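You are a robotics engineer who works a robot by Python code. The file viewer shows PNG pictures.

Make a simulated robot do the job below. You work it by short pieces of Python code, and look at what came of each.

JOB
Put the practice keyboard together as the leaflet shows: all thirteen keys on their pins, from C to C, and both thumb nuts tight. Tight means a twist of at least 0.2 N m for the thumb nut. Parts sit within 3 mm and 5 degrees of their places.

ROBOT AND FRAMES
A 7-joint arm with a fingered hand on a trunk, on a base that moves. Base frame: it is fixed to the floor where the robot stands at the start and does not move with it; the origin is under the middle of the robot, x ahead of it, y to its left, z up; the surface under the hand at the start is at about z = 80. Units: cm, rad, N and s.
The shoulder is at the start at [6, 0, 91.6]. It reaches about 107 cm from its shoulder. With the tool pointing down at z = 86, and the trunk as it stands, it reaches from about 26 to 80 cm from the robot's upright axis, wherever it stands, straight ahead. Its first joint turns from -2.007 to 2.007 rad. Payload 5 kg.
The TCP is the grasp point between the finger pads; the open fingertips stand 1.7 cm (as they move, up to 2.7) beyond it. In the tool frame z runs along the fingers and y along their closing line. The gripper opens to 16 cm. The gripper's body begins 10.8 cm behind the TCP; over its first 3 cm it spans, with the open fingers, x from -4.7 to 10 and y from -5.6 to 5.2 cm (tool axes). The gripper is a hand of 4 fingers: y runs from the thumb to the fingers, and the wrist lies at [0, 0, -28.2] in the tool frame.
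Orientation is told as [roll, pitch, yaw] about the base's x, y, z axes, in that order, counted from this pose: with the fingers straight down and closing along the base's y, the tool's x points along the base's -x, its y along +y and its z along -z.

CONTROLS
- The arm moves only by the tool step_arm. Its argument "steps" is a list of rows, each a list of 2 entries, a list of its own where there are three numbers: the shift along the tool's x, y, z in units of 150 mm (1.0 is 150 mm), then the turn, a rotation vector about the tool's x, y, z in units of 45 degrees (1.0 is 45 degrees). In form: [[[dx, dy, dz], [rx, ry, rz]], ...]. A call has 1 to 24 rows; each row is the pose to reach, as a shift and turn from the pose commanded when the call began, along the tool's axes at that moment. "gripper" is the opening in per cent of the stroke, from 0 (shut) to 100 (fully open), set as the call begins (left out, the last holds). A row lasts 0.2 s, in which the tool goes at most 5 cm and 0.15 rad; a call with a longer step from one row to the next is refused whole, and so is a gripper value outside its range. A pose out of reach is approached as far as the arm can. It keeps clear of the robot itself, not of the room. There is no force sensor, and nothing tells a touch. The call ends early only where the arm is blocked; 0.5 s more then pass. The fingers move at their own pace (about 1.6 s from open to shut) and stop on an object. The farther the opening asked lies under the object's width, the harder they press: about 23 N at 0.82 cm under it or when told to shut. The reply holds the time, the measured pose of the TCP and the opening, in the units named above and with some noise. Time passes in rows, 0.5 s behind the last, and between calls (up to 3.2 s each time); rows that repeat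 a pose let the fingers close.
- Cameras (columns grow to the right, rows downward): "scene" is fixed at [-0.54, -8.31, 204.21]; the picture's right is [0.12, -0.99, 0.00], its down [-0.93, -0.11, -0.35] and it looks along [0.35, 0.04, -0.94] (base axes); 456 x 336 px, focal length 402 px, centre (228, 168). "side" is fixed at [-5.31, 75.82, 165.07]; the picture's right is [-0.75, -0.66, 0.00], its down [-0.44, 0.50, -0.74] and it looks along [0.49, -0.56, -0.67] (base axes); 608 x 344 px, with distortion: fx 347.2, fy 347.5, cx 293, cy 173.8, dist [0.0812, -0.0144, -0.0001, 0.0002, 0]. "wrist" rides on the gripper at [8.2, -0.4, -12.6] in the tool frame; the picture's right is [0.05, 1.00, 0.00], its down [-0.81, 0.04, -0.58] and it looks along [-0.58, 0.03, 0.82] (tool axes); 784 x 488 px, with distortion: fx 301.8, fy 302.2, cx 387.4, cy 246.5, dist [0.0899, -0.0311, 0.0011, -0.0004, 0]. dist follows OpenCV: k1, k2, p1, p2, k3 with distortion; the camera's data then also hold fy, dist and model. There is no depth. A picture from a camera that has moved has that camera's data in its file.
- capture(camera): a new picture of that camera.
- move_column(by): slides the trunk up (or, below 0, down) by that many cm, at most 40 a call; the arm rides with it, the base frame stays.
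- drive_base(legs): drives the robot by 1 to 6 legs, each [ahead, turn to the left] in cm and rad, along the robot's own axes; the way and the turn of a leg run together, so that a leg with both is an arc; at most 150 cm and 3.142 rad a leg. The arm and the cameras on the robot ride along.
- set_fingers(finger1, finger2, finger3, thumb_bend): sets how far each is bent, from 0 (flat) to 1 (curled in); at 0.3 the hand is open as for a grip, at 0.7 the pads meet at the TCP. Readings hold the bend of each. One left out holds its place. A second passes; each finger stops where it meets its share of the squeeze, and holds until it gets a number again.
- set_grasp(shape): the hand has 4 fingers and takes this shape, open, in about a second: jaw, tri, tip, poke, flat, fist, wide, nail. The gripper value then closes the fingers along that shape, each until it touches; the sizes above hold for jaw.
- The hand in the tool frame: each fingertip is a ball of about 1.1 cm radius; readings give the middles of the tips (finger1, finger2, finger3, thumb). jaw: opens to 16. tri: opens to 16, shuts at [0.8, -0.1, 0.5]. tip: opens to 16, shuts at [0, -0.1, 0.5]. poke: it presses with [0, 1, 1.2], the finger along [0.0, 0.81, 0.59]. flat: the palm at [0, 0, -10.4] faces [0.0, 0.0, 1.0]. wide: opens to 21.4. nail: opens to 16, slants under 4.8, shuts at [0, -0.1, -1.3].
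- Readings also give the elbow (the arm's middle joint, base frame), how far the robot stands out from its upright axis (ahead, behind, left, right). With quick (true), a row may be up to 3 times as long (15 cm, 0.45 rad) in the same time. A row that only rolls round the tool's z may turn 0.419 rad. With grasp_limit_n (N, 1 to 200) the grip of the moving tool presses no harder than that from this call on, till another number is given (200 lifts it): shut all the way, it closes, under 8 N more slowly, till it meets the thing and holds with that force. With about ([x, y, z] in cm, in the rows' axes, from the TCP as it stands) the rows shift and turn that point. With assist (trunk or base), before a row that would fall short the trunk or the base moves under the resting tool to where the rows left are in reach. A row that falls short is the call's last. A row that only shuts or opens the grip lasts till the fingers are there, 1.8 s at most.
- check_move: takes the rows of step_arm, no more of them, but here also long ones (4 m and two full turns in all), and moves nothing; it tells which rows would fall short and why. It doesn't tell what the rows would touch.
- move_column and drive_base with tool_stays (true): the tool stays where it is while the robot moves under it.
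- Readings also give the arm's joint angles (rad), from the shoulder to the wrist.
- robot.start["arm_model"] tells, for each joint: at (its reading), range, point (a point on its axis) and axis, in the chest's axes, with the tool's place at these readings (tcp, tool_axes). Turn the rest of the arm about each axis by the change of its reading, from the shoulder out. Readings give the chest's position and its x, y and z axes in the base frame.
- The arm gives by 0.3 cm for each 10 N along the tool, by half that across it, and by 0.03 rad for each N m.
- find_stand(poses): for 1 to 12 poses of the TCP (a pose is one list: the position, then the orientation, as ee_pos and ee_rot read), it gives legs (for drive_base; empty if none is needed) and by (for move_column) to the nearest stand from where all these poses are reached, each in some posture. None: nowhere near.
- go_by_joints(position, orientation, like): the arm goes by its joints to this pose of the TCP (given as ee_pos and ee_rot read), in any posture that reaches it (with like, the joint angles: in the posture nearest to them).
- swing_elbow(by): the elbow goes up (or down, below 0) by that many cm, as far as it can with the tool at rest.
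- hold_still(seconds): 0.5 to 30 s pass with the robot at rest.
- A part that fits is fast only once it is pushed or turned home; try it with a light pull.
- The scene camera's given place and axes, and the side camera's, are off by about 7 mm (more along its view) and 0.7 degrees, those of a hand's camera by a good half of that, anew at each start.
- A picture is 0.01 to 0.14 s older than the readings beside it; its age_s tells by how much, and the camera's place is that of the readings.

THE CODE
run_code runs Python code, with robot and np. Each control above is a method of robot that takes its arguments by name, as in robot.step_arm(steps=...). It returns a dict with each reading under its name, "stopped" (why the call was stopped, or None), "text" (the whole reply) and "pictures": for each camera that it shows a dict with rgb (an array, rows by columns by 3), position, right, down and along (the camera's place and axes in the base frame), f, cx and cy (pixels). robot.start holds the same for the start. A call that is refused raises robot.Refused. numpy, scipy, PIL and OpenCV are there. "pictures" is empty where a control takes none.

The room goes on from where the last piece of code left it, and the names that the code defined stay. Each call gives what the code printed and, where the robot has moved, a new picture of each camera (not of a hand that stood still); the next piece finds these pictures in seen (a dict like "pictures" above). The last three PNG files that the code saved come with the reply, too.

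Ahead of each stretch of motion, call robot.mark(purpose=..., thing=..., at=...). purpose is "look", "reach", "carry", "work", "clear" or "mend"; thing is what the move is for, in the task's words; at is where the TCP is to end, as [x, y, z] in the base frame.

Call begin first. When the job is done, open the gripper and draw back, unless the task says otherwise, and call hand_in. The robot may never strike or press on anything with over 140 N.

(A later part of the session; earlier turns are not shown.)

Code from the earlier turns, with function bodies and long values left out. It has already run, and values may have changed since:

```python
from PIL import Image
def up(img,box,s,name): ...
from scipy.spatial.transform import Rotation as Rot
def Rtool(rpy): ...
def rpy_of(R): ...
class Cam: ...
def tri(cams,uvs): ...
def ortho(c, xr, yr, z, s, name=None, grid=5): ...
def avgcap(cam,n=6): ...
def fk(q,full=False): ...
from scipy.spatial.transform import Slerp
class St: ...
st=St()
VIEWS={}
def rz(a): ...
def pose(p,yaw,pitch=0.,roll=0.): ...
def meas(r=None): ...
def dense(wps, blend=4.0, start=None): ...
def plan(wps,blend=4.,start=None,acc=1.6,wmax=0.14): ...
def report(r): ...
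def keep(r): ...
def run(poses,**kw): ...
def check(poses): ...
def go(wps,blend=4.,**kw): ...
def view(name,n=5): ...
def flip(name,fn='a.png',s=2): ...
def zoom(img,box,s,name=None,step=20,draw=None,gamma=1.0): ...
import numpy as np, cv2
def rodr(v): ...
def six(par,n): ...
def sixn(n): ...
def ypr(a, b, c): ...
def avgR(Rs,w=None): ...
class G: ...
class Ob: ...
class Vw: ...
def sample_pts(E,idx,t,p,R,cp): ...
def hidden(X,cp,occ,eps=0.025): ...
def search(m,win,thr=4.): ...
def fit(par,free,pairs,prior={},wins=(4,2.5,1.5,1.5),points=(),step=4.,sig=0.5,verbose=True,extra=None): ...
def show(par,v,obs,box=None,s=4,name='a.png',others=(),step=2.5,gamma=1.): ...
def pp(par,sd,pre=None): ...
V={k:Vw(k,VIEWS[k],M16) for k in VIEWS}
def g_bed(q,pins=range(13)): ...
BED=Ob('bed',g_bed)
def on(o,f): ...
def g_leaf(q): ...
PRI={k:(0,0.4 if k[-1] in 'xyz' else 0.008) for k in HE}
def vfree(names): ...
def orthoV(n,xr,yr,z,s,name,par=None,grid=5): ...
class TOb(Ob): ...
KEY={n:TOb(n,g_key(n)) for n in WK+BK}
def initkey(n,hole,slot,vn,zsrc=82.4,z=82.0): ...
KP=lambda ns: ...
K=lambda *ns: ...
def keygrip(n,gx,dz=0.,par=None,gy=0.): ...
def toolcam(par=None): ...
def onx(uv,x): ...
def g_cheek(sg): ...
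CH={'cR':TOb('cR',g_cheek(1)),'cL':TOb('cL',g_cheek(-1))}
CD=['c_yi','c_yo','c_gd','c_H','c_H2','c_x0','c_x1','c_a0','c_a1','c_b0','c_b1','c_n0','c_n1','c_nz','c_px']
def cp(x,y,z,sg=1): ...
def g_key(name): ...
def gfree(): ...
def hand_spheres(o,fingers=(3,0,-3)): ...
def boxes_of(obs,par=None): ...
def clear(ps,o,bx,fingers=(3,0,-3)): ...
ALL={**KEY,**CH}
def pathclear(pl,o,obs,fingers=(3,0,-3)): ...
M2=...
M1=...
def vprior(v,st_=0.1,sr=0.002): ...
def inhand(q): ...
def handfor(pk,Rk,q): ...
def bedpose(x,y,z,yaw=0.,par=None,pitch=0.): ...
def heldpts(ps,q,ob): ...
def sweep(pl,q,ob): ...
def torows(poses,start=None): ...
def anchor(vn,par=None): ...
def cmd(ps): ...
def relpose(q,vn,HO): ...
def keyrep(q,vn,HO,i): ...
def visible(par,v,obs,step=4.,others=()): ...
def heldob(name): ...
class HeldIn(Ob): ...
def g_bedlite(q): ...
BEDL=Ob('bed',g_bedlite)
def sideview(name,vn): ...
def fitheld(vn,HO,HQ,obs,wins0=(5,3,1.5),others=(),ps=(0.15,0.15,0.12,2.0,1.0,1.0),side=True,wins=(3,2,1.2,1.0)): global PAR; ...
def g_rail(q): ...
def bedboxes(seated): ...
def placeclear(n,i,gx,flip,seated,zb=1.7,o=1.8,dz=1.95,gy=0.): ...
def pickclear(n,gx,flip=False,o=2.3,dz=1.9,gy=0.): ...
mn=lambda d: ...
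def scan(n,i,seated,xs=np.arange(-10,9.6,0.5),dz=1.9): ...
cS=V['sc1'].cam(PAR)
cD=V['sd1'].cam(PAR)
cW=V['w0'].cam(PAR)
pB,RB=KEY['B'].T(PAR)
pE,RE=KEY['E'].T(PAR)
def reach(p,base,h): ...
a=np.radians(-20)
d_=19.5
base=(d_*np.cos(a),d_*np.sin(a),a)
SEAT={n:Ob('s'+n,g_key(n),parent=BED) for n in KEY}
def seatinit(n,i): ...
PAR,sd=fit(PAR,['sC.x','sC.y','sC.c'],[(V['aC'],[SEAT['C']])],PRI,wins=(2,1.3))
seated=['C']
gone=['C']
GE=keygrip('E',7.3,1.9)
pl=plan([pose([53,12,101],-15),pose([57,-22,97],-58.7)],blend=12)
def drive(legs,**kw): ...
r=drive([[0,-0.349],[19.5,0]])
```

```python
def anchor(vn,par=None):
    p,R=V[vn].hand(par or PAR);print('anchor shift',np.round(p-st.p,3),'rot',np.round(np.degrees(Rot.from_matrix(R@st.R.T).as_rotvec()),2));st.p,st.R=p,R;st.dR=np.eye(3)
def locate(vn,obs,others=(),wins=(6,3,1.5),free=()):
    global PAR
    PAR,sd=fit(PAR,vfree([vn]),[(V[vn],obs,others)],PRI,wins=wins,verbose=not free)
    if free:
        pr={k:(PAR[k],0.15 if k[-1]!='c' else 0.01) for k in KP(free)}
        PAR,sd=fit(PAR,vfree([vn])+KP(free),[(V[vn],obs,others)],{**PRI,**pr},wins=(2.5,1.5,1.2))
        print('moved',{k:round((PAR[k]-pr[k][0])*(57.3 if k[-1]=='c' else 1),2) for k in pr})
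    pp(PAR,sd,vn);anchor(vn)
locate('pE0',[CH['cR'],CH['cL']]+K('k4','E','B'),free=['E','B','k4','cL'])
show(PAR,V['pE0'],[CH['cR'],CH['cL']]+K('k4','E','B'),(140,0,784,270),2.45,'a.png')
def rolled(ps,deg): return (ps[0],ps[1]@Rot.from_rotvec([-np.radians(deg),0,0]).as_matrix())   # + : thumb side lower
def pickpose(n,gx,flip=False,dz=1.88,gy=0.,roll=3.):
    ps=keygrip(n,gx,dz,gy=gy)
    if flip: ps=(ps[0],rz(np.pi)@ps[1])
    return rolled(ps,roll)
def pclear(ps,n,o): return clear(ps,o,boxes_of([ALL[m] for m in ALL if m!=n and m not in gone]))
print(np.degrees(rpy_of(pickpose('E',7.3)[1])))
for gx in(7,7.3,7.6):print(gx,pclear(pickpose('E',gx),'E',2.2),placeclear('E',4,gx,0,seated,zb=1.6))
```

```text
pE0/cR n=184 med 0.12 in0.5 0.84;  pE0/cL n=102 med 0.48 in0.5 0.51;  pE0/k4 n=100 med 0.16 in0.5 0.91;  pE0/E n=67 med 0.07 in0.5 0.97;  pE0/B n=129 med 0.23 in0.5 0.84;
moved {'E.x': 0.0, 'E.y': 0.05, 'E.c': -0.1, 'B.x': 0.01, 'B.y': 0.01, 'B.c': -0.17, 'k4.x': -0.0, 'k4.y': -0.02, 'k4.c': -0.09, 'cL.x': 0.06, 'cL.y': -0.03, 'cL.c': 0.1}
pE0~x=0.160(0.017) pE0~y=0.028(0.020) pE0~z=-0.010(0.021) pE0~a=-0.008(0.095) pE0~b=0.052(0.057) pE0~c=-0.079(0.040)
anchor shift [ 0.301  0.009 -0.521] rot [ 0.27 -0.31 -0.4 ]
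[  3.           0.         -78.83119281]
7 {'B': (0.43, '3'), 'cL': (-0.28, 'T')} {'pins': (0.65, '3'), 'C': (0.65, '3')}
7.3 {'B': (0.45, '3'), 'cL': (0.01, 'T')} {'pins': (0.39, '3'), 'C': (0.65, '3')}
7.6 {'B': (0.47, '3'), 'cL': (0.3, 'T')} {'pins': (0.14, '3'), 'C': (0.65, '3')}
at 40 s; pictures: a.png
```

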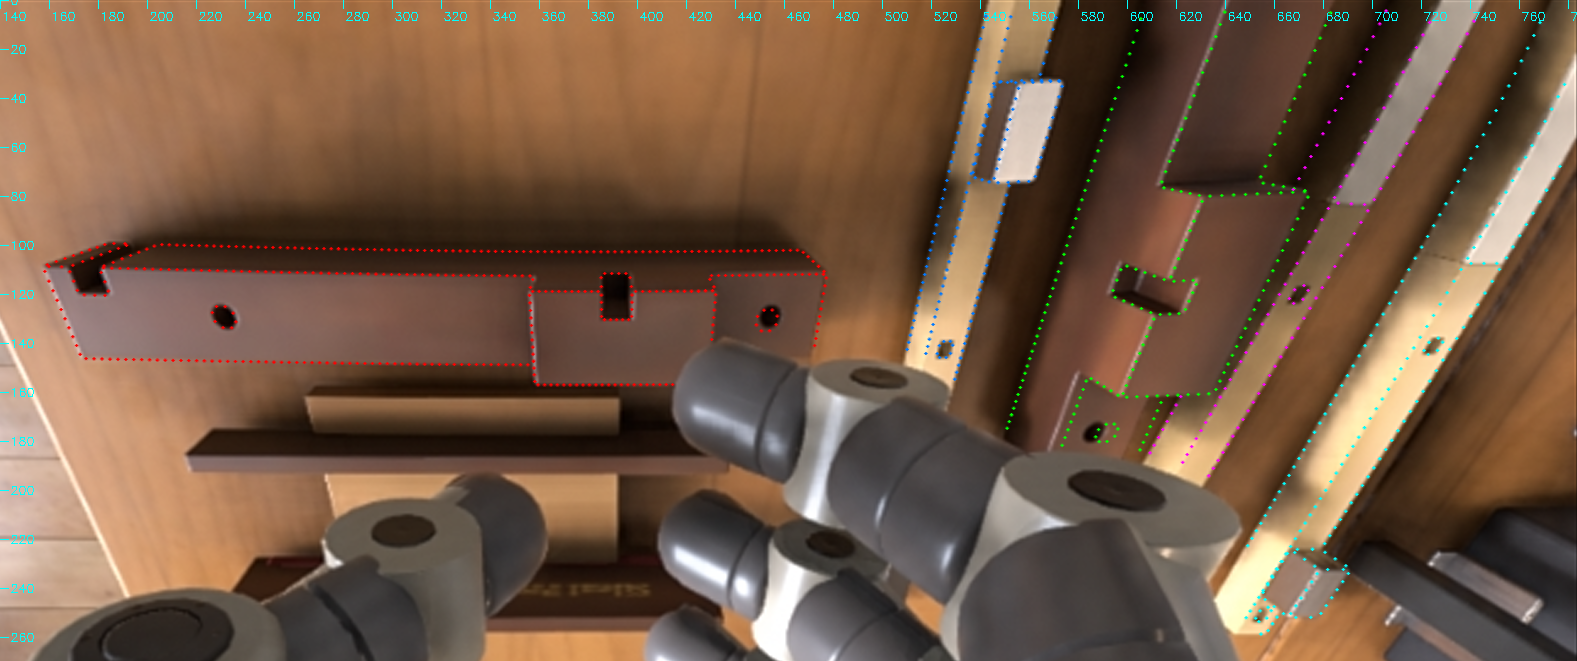

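```python
def g_cheek(sg):
    def gf(q):
        g=G();yi=sg*q['c_yi'];yo=-sg*q['c_yo'];yg=sg*(q['c_yi']-q['c_gd']);H=q['c_H'];H2=q['c_H2'];H3=q['c_H3']
        x0,x1,a0,a1,b0,b1,n0,n1=[q[k] for k in('c_x0','c_x1','c_a0','c_a1','c_b0','c_b1','c_n0','c_n1')]
        for b in ((x0,b1,yo,yg,0,H),(x0,a0,yo,yi,0,H),(a1,n0,yo,yi,0,H),(a1,x1,yo,yi,0,H3),(b0,b1,yo,yg,0,H2),(b0,n0,yo,yi,0,H2),(n1,b1,yo,yi,0,H2)): g.box(*b,w=0)
        def poly(P_,w=1.):
            for a,b in zip(P_[:-1],P_[1:]): g.seg(a,b,w)
        poly([(b0,yo,H),(x0,yo,H),(x0,yi,H),(a0,yi,H),(a0,yg,H),(a1,yg,H),(a1,yi,H),(b0,yi,H)])
        poly([(b1,yo,H3),(x1,yo,H3),(x1,yi,H3),(b1,yi,H3)])
        poly([(b0,yo,H2),(b0,yi,H2),(n0,yi,H2),(n0,yg,H2),(n1,yg,H2),(n1,yi,H2),(b1,yi,H2),(b1,yo,H2),(b0,yo,H2)])
        poly([(x0,yo,0),(x0,yi,0),(a0,yi,0)],.5);poly([(a1,yi,0),(x1,yi,0),(x1,yo,0),(x0,yo,0)],.5)
        for x,y,h in ((x0,yo,H),(x0,yi,H),(x1,yo,H3),(x1,yi,H3),(a0,yi,H),(a1,yi,H)): g.seg((x,y,0),(x,y,h),.7)
        for x,y,h in ((b0,yo,H),(b0,yi,H),(b1,yo,H3),(b1,yi,H3)): g.seg((x,y,h),(x,y,H2),.7)
        for x in (n0,n1): g.seg((x,yi,q['c_nz']),(x,yi,H2),.7)
        g.seg((n0,yi,q['c_nz']),(n1,yi,q['c_nz']),.7)
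        g.circle(0,0,H3,q['c_r'],1.5,8);g.circle(q['c_px'],0,H,q['c_r'],1.5,8)
        return g
    return gf
CH['cR'].gf=g_cheek(1);CH['cL'].gf=g_cheek(-1);PAR['c_H3']=3.35;CD=CD+['c_H3','c_r'];PRI['c_H3']=(3.35,.3);PRI['c_r']=(.37,.1)
ps=pickpose('E',7.45,dz=8.5)
pl=plan([ps]);check(pl)
r=run(pl)
view('pE',4);V['pE']=Vw('pE',VIEWS['pE'],M2)
locate('pE',[CH['cR'],CH['cL']]+K('k4','E','B'),free=['E','B','k4','cL'])
show(PAR,V['pE'],[CH['cR'],CH['cL']]+K('k4','E','B'),(40,0,640,320),2.6,'a.png')
```

```text
8 rows; check: every row is in reach
fingertips at the last pose, as now bent (base frame): [[90.0, -43.3, 88.0], [90.7, -46.2, 87.9], [91.2, -49.2, 87.9], [86.2, -47.1, 88.0]]
t 41.7 pos [88.39, -46.53, 88.53] rpy [  2.64   0.29 -78.55] open 2.17 stop None | err [-0.19  0.13  0.05] [0.21 0.41 0.28] q [0.215, 1.072, 0.035, 0.852, -0.396, 1.405, -1.147]
  pE/cR n=24 med 0.13 in0.5 0.88;  pE/cL n=101 med 0.38 in0.5 0.59;  pE/k4 n=148 med 0.21 in0.5 0.76;  pE/E n=199 med 0.23 in0.5 0.79;  pE/B n=77 med 0.19 in0.5 0.86;
moved {'E.x': -0.09, 'E.y': -0.01, 'E.c': -0.15, 'B.x': -0.1, 'B.y': 0.03, 'B.c': -0.12, 'k4.x': -0.1, 'k4.y': -0.04, 'k4.c': 0.18, 'cL.x': -0.13, 'cL.y': -0.06, 'cL.c': 0.07}
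pE~x=-0.098(0.034) pE~y=-0.017(0.033) pE~z=-0.035(0.023) pE~a=0.059(0.101) pE~b=0.168(0.091) pE~c=0.011(0.095)
anchor shift [-0.223  0.093  0.052] rot [0.26 0.61 0.36]
at 42 s; pictures: scene, wrist, side, a.png
```

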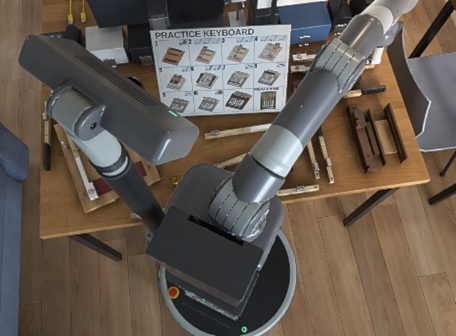

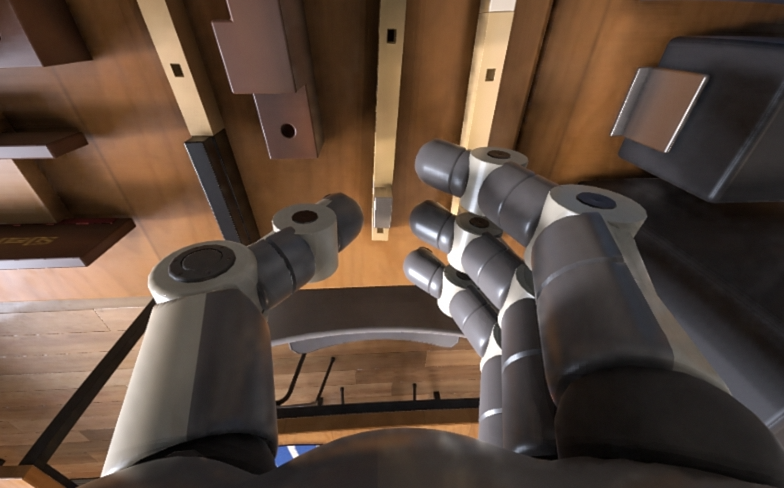

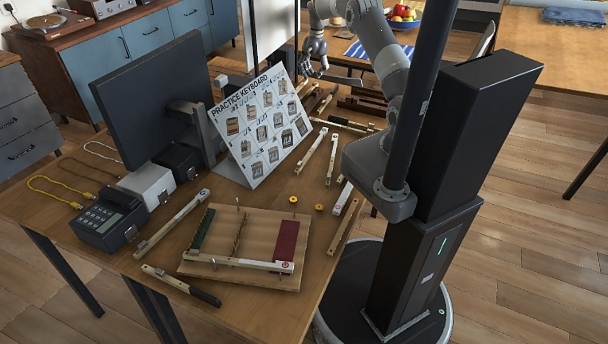

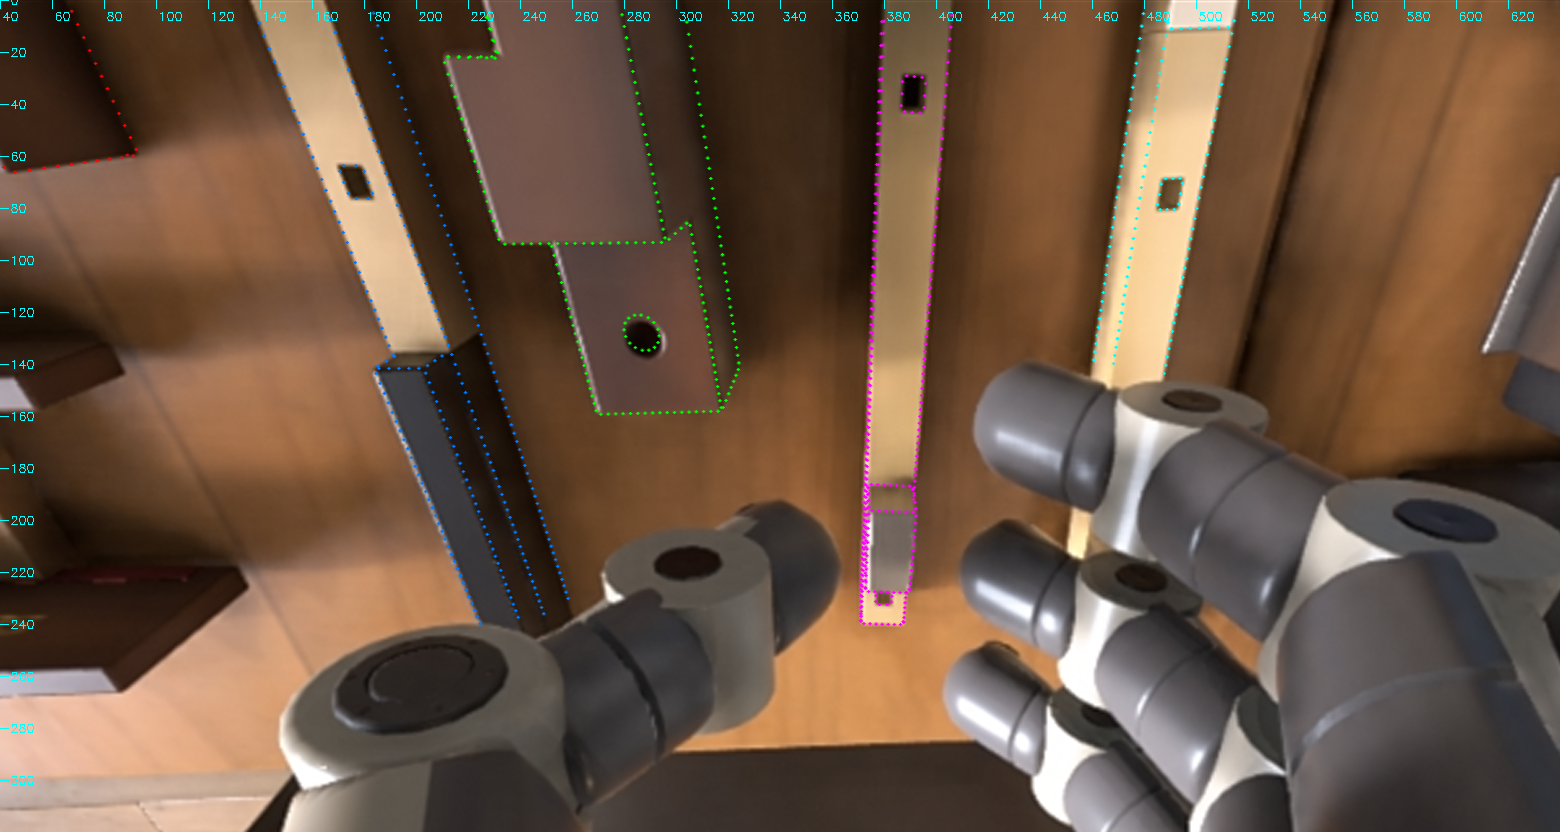

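```python
def plan(wps,blend=4.,start=None,acc=1.8,wmax=0.145,first=24):
    Ps,Q,Vc=dense(wps,blend,start)
    dp=np.linalg.norm(np.diff(Ps,axis=0),axis=1); da=(Q[1:]*Q[:-1].inv()).magnitude()
    ds=np.maximum(np.maximum(dp,da*4.8/wmax),1e-6);vm=np.r_[0.5,np.minimum(4.8,Vc[1:]*ds/np.maximum(dp,1e-9))]
    def piece(a,b,vend):
        v=vm[a:b+1].copy();v[0]=min(v[0],0.6);v[-1]=min(v[-1],vend);d=ds[a:b]
        for i in range(1,len(v)): v[i]=min(v[i],np.sqrt(v[i-1]**2+2*acc*d[i-1]))
        for i in range(len(v)-2,-1,-1): v[i]=min(v[i],np.sqrt(v[i+1]**2+2*acc*d[i]))
        T=np.r_[0,np.cumsum(d/((v[1:]+v[:-1])/2))]
        n=max(1,int(np.ceil(T[-1]))); t=np.arange(1,n+1)/n*T[-1]; t[-1]=T[-1]
        P_=np.stack([np.interp(t,T,Ps[a:b+1,k]) for k in range(3)],1); R_=Slerp(T,Q[a:b+1])(t).as_matrix()
        return list(zip(P_,R_)),T
    N=len(Ps)-1;pl,T=piece(0,N,0.3)
    if len(pl)<=first: plan.split=[len(pl)];return pl
    m=int(np.searchsorted(T,min(first-1.6,max(T[-1]/2,T[-1]-22))));p1,_=piece(0,m,1.2);p2,_=piece(m,N,0.3);plan.split=[len(p1),len(p2)]
    return p1+p2
def run(poses,split=None,**kw):
    if split is None: split=[len(poses)] if len(poses)<=24 else (plan.split if sum(plan.split)==len(poses) and max(plan.split)<=24 else [len(c) for c in np.array_split(np.arange(len(poses)),int(np.ceil(len(poses)/24)))])
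    k=0
    for n in split:
        ch=poses[k:k+n];k+=n
        r=robot.step_arm(steps=torows(ch),**kw); keep(r);kw.pop('gripper',None)
        st.p,st.R=ch[-1]
        report(r)
        if r['stopped']:
            print(r['text']); st.p,st.R=meas(r); raise RuntimeError('stopped: '+str(r['stopped']))
        if k<len(poses):   # keep the bookkeeping on the measured pose between two calls
            pm,Rm=meas(r);st.R=avgR([st.R,Rm],[1,2]);st.p=(st.p+2*pm)/3
    return r
def hq0(gx,flip=False,roll=3.,dz=1.9,gy=0.,extra_roll=-1.5):
    # expected pose of a key in the hand, right after the grip
    R=rz(np.pi) if flip else np.eye(3);Rl=ypr(np.radians(roll),0,0)
    t=Rl.T@(R@np.array([-gx,-gy,0])+[0,-0.12,-dz-0.03]);a=Rot.from_matrix(ypr(np.radians(extra_roll),0,0)@Rl.T@R).as_euler('xyz')
    q=dict(PAR);q.update(dict(zip(sixn('H.'),[*t,*a])));return q
g=pickpose('E',7.45,dz=1.9);print(pclear(g,'E',2.2))
pl=plan([(g[0]+[0,0,3],g[1]),(*g,1.8)],blend=1);print(pathclear(pl,2.2,[ALL[m] for m in ALL if m not in gone]))
r=run(pl)
view('gE',3);V['gE']=Vw('gE',VIEWS['gE'],M2)
locate('gE',[CH['cL']]+K('k4','E','B'),wins=(4,2,1.3));print('hand-target',np.round(st.p-g[0],2))
HO=heldob('E');HQ=hq0(7.45)
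hv=handfor(*bedpose(0,-4*PAR['b_p'],2.4+1.6),HQ)
g=pickpose('E',7.45,dz=1.9)
wps=[(g[0]+[0,-0.3,7.5],g[1]),pose([76,-52,93],-78.8),pose([61,-50,93],-78.8),pose([55,-25,92.5],-78.8),pose([56,6,92],-72),pose([54,28,92.5],-25),(hv[0]+[0,0,3.5],hv[1]),(*hv,2.0)]
pl=plan(wps,blend=5,start=g,first=21);print(plan.split);check(pl);sweep(pl,HQ,HO)
```

```text
{'B': (0.48, '3'), 'cL': (0.21, 'T')}
{'E': (0.43, 'T'), 'cL': (0.21, 'T'), 'B': (0.48, '3')}
t 42.8 pos [88.51, -46.83, 82.08] rpy [  3.44  -0.11 -79.13] open 2.2 stop None | err [ 0.04 -0.16  0.2 ] [-0.03 -0.45 -0.14] q [0.223, 1.145, 0.047, 0.881, -0.353, 1.257, -1.086]
  gE/cL n=117 med 0.76 in0.5 0.32;  gE/k4 n=128 med 0.13 in0.5 0.95;  gE/E n=259 med 0.29 in0.5 0.64;  gE/B n=67 med 0.12 in0.5 0.91;
gE~x=0.013(0.003) gE~y=0.015(0.003) gE~z=0.049(0.005) gE~a=0.151(0.042) gE~b=-0.018(0.027) gE~c=0.082(0.023)
anchor shift [ 0.119 -0.116  0.243] rot [ 0.04 -0.51 -0.05]
hand-target [ 0.12 -0.12  0.24]
[19, 19]
38 rows; check: every row is in reach
fingertips at the last pose, as now bent (base frame): [[49.4, 45.6, 87.8], [51.9, 47.3, 87.7], [54.5, 48.7, 87.7], [54.3, 43.3, 87.6]]
held part/hand to leaflet 3.7, to shoulder axis 24.3
at 43 s; pictures: scene, wrist, side
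```

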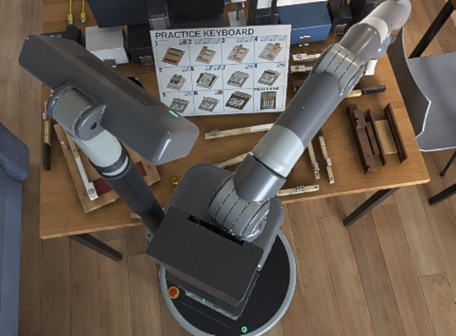

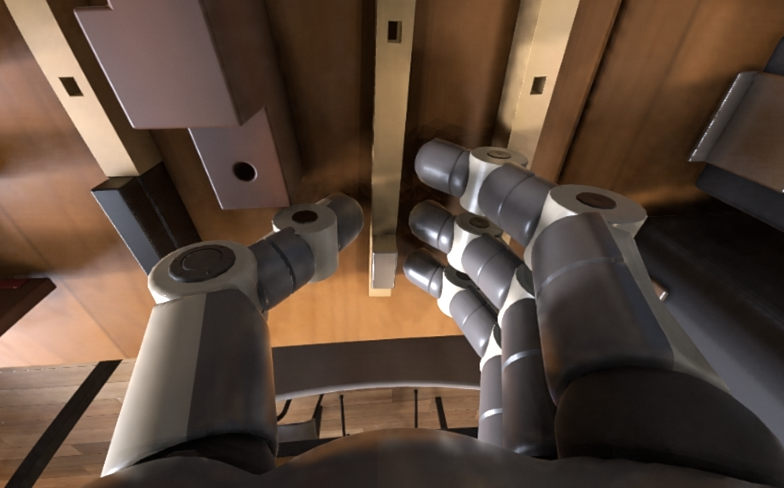

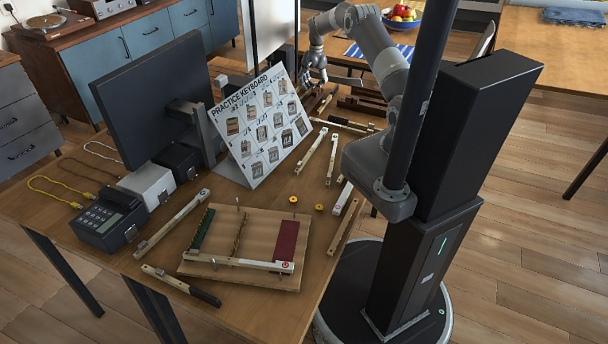

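```python
g=pickpose('E',7.45,dz=1.85)
r=run([g])
robot.mark(purpose='carry',thing='key E',at=list(map(float,hv[0]-[0,0,3])))
pl=plan(wps,blend=5,start=g,first=21);sp=[plan.split[0]+2,plan.split[1]]
r=run([g,g]+pl,split=sp,gripper=0)
view('hE',5);V['hE']=Vw('hE',VIEWS['hE'],M1)
bedobs=lambda:[BED]+[SEAT[n] for n in seated]+K(*[n for n in('A','k5') if n not in gone])
gone.append('E')
q=fitheld('hE',HO,HQ,bedobs(),wins0=(8,5,3,1.5),ps=(0.3,0.2,0.15,2.5,1.2,1.5),wins=(5,3,2,1.2,1.0));keyrep(q,'hE',HO,4)
show(q,V['hE'],[HO]+bedobs(),(100,0,620,340),3,'a.png');show(q,V['hEs'],[HeldIn(HO,'hE'),BEDL],(170,200,320,300),9,'b.png',step=1.5)
```

```text
t 43.3 pos [88.55, -46.8, 82.02] rpy [  2.86  -0.34 -79.13] open 2.17 stop None | err [ 0.08 -0.13  0.19] [-0.36  0.07 -0.15] q [0.216, 1.15, 0.04, 0.871, -0.361, 1.269, -1.086]
t 48.8 pos [55.73, -7.74, 91.86] rpy [ -0.29  -0.69 -75.46] open 1.06 stop None | err [ 0.18  0.26 -0.37] [-0.74  0.1  -0.39] q [-0.051, 0.058, 0.335, 2.473, -0.237, 0.716, -0.354]
t 53.1 pos [52.68, 45.14, 88.9] rpy [ 4.7  -0.23 31.23] open 1.05 stop None | err [ 0.12 -0.01  0.01] [ 0.29 -0.09 -0.2 ] q [-0.866, 0.815, 0.763, 1.602, -0.881, 1.079, -0.944]
  hE/H n=289 med 0.26 in0.5 0.77;  hE/bed n=538 med 0.33 in0.5 0.71;  hE/sC n=120 med 0.13 in0.5 0.95;  hE/A n=280 med 0.20 in0.5 0.83;  hE/k5 n=181 med 0.11 in0.5 0.93;  hEs/H n=104 med 0.16 in0.5 0.92;
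H.x=-7.484(0.006) H.y=-0.265(0.024) H.z=-1.953(0.024) H.a=-5.038(0.777) H.b=-0.605(0.125) H.c=-0.536(0.101) hE~x=-0.076(0.004) hE~y=0.045(0.004) hE~z=-0.093(0.004) hE~a=0.016(0.019) hE~b=0.012(0.019) hE~c=0.020(0.015)
hole [-0.004 -0.033  3.861] slot [-0.007 -0.205  4.024] head [-1.000e-03  2.260e-01  3.617e+00] rpy [-0.32 -0.8  -0.85]
at 53 s; pictures: scene, wrist, side, a.png, b.png
```

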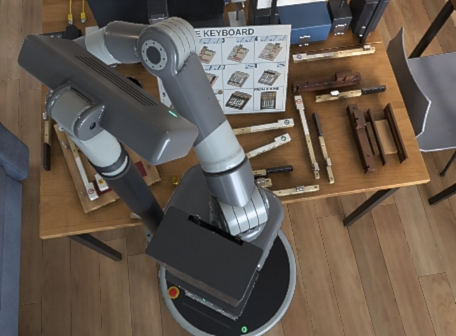

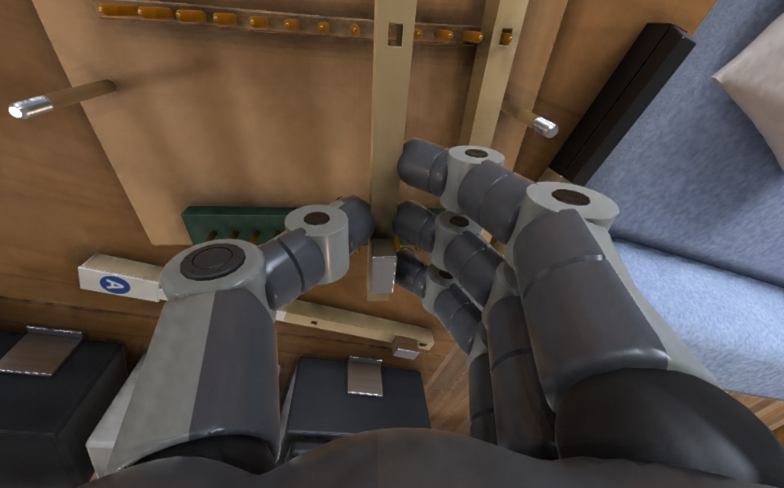

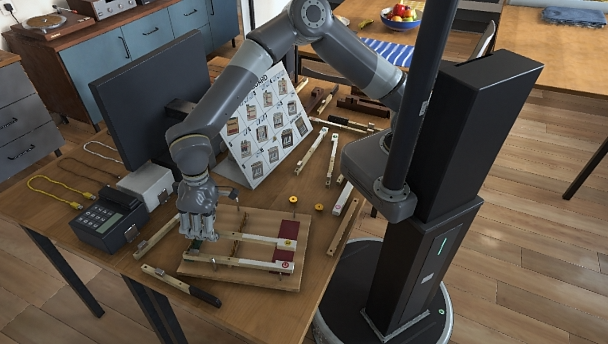

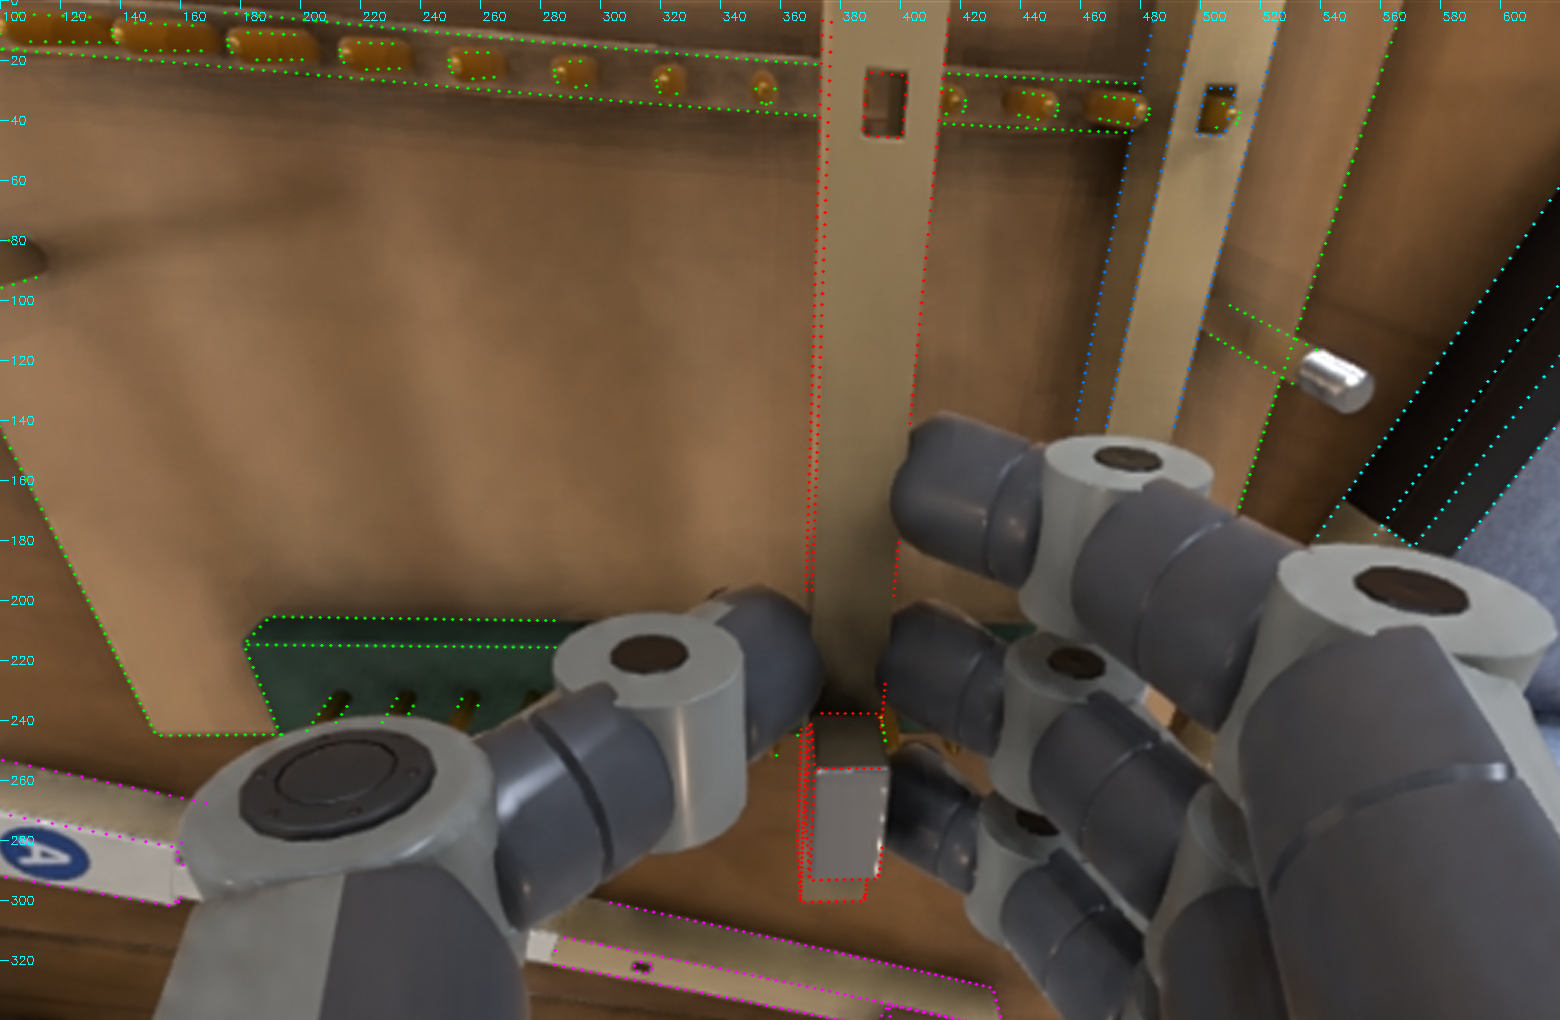

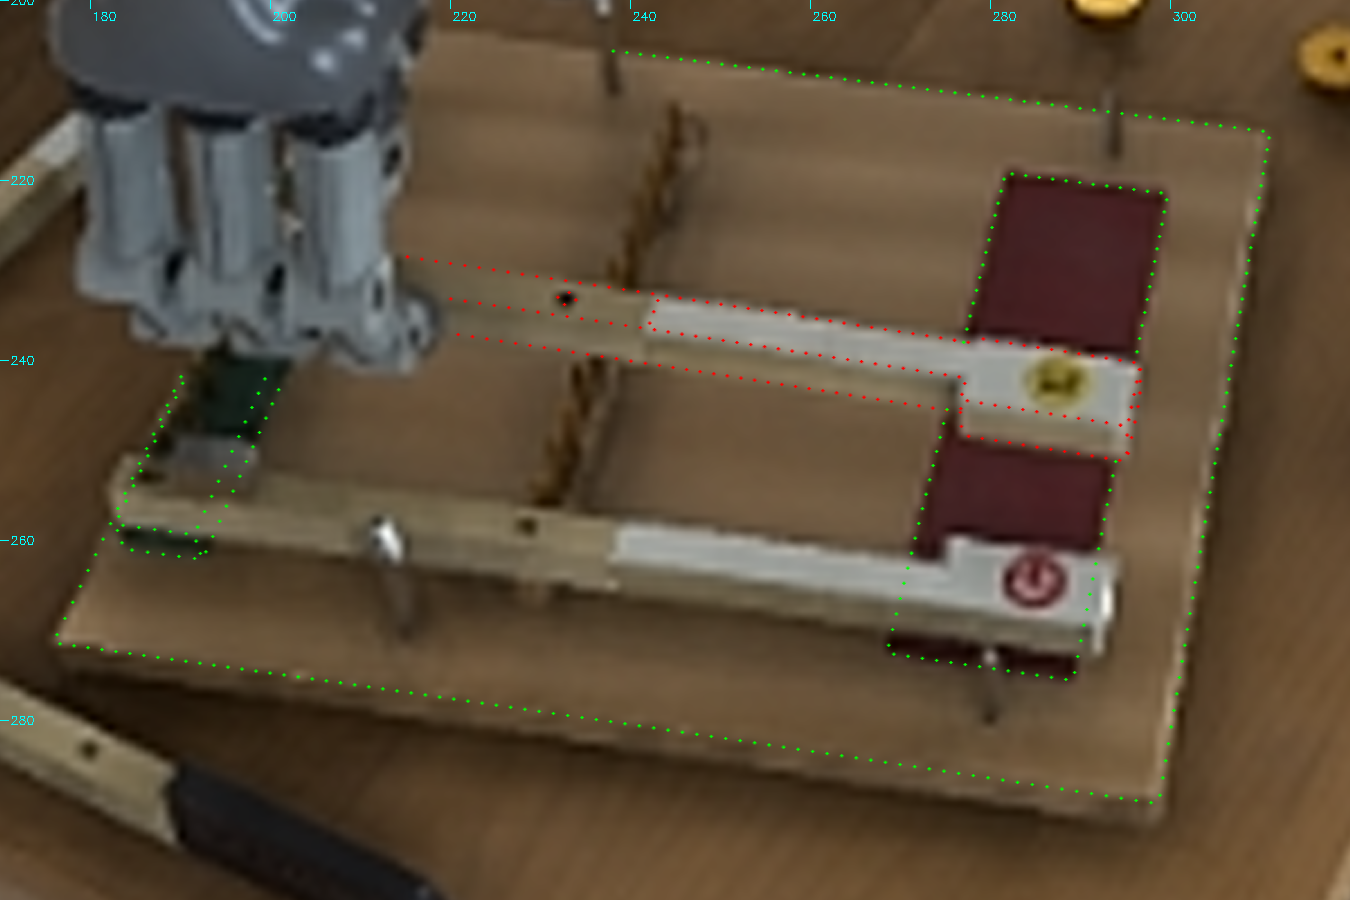

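```python
def step_to(name,HO,i,zb,yaw=0.,dy=0.,dx=0.,pitch=0.,speed=0.6,mask=M1,pre=None,ps=(0.1,0.1,0.08,1.0,0.6,0.7),fig=True):
    global HQ
    tg=handfor(*bedpose(dx,-i*PAR['b_p']+dy,zb,yaw,pitch=pitch),HQ)
    w=[(*tg,speed)]
    if pre is not None: w=[(*handfor(*bedpose(dx,-i*PAR['b_p']+dy,pre,yaw,pitch=pitch),HQ),speed)]+w
    run(plan(w,blend=0.2))
    view(name,5);V[name]=Vw(name,VIEWS[name],mask)
    HQ=fitheld(name,HO,HQ,bedobs(),wins0=(4,2,1.5),ps=ps,wins=(2.5,1.5,1.2,1.0));keyrep(HQ,name,HO,i);anchor(name)
    if fig:
        a=show(HQ,V[name],[HO]+bedobs(),(250,0,530,330),3.2,None);b=show(HQ,V[name+'s'],[HeldIn(HO,name)],(175,205,305,290),7.5,None,step=2)
        Image.fromarray(np.hstack([a,np.pad(b,((0,a.shape[0]-b.shape[0]),(0,0),(0,0)))])).save('a.png')
HQ=q;anchor('hE')
step_to('hE2',HO,4,2.4+0.3)
```

```text
anchor shift [ 0.036 -0.017 -0.072] rot [ 0.31 -0.09 -0.26]
t 54.0 pos [52.51, 45.36, 87.62] rpy [ 5.04  0.34 31.97] open 1.05 stop None | err [-0.05  0.1   0.06] [ 0.11 -0.18 -0.04] q [-0.867, 0.843, 0.757, 1.595, -0.883, 1.066, -0.958]
  hE2/H n=272 med 0.31 in0.5 0.73;  hE2/bed n=524 med 0.30 in0.5 0.71;  hE2/sC n=111 med 0.17 in0.5 0.96;  hE2/A n=300 med 0.19 in0.5 0.85;  hE2/k5 n=173 med 0.13 in0.5 0.95;  hE2s/H n=103 med 0.13 in0.5 0.97;
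H.x=-7.512(0.005) H.y=-0.268(0.017) H.z=-1.938(0.022) H.a=-5.141(0.573) H.b=-0.633(0.135) H.c=-0.567(0.091) hE2~x=-0.021(0.003) hE2~y=-0.114(0.004) hE2~z=-0.075(0.003) hE2~a=0.001(0.017) hE2~b=0.040(0.017) hE2~c=0.074(0.014)
hole [ 0.006 -0.084  2.689] slot [ 0.006 -0.095  2.737] head [ 0.007 -0.067  2.617] rpy [-0.13 -0.24 -0.05]
anchor shift [ 0.065 -0.055  0.002] rot [ 0.09 -0.19 -0.02]
at 54 s; pictures: scene, wrist, side, a.png
```

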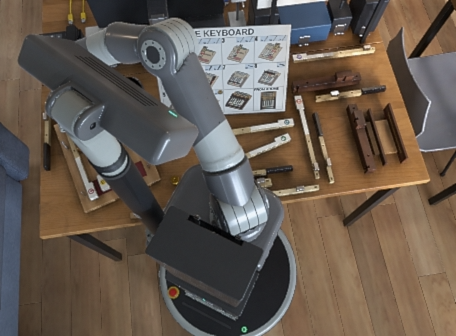

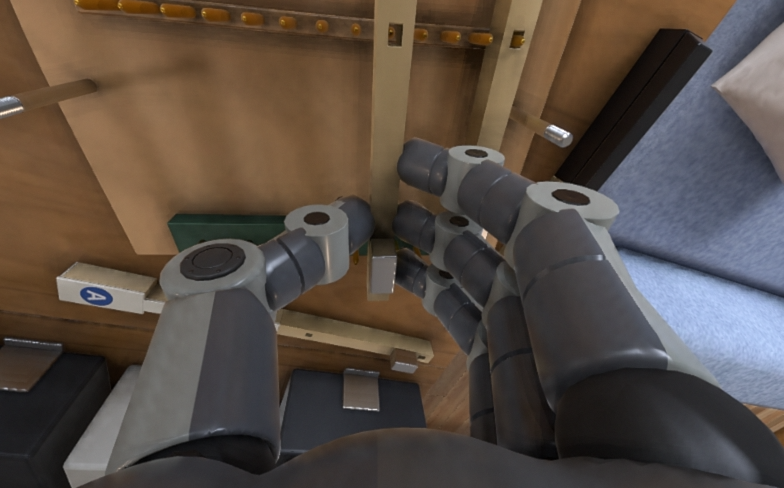

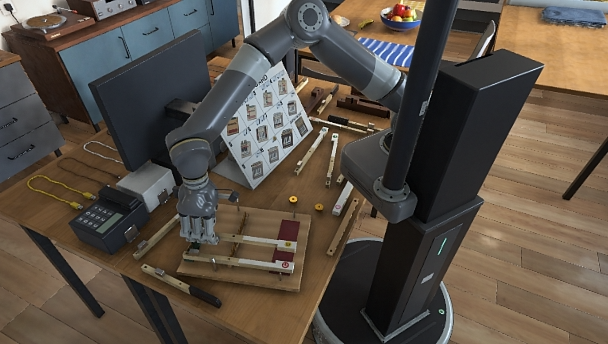

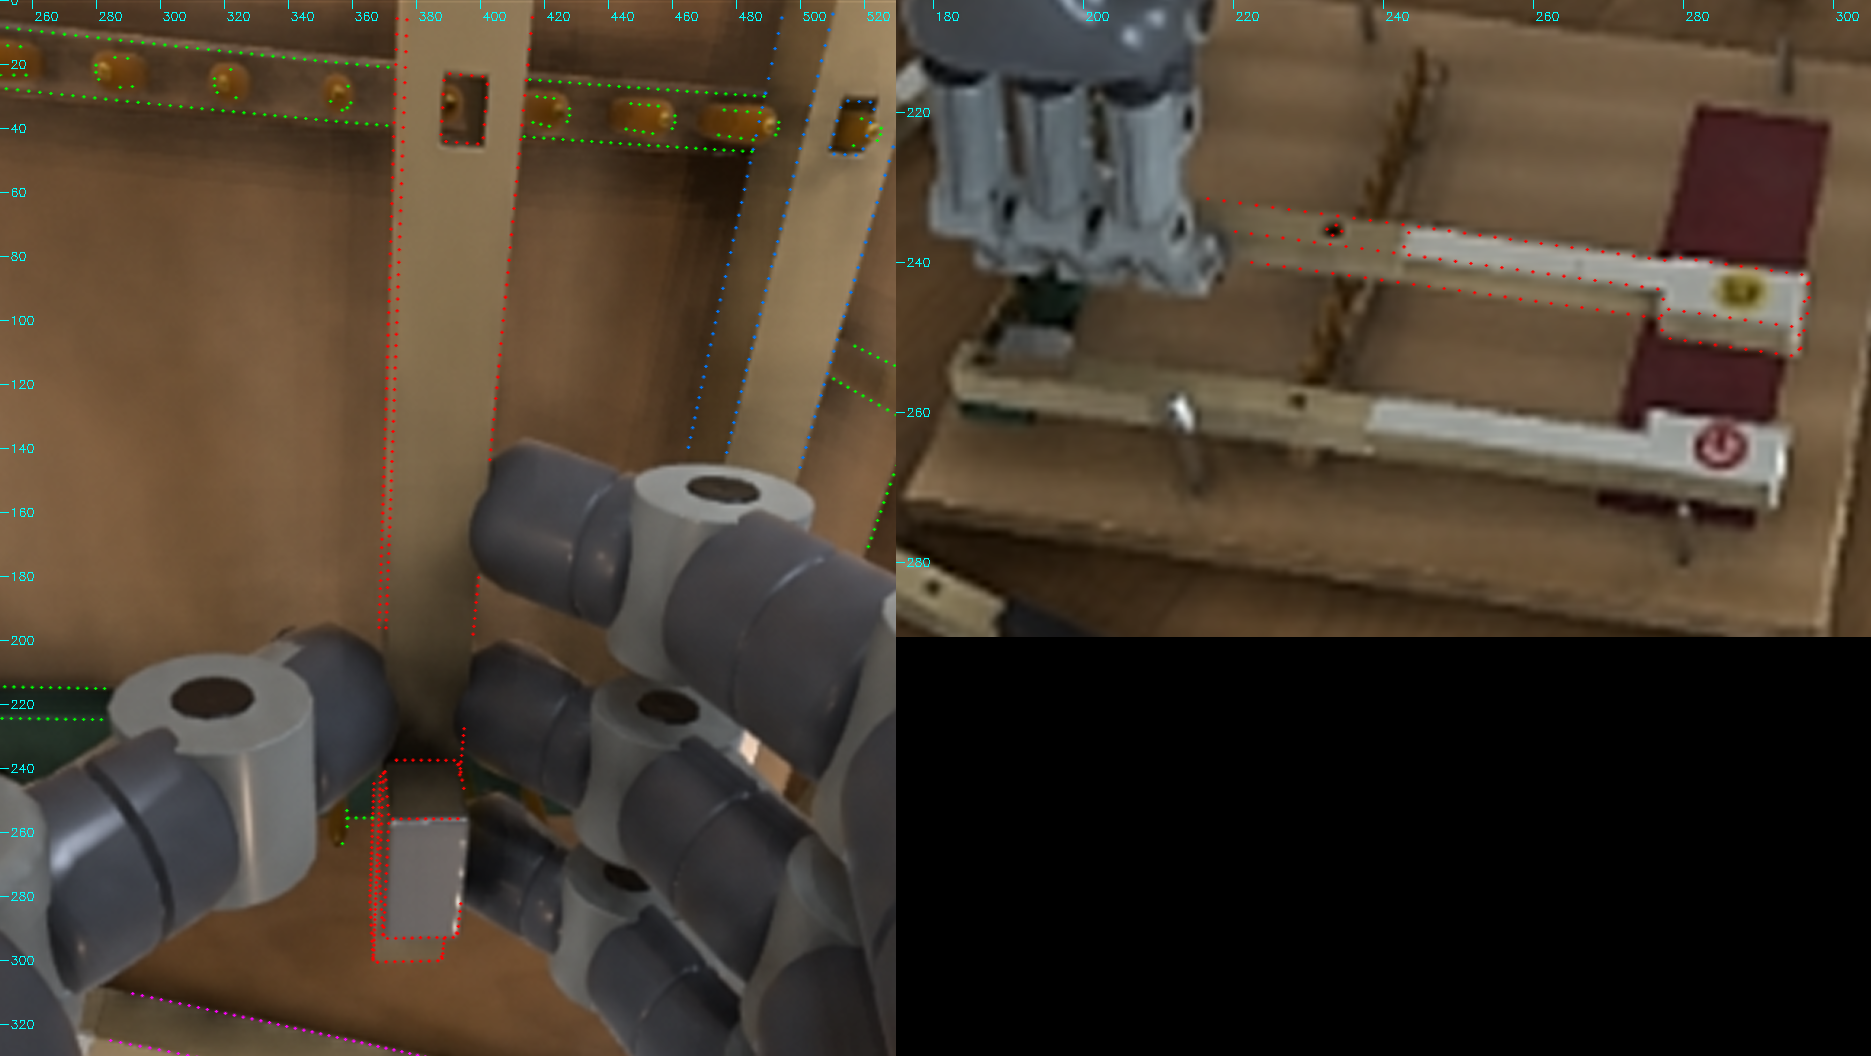

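```python
def handclear(ps,o): return clear(ps,o,bedboxes(seated))
print(handclear(handfor(*bedpose(0,-4*PAR['b_p'],1.25),HQ),1.8))
step_to('hE3',HO,4,1.25,pre=2.55,speed=0.45,dx=-0.03)
```

```text
{'pins': (0.07, '3'), 'C': (0.49, '3')}
t 55.2 pos [52.68, 45.34, 86.22] rpy [ 5.16  0.63 32.43] open 1.06 stop None | err [0.13 0.08 0.13] [-0.02  0.05  0.38] q [-0.873, 0.871, 0.749, 1.588, -0.888, 1.051, -0.96]
  hE3/H n=300 med 0.27 in0.5 0.79;  hE3/bed n=520 med 0.37 in0.5 0.66;  hE3/sC n=110 med 0.12 in0.5 0.95;  hE3/A n=309 med 0.19 in0.5 0.84;  hE3/k5 n=171 med 0.14 in0.5 0.95;  hE3s/H n=104 med 0.13 in0.5 0.98;
H.x=-7.482(0.005) H.y=-0.226(0.014) H.z=-1.973(0.022) H.a=-5.302(0.461) H.b=-0.811(0.115) H.c=-0.918(0.085) hE3~x=-0.155(0.003) hE3~y=-0.077(0.003) hE3~z=-0.035(0.003) hE3~a=0.016(0.016) hE3~b=0.066(0.016) hE3~c=0.027(0.014)
hole [ 0.056 -0.004  1.33 ] slot [5.600e-02 1.000e-03 1.327e+00] head [ 0.056 -0.011  1.335] rpy [-0.11  0.02  0.02]
anchor shift [0.052 0.032 0.091] rot [-0.04  0.17  0.39]
at 55 s; pictures: scene, wrist, side, a.png
```

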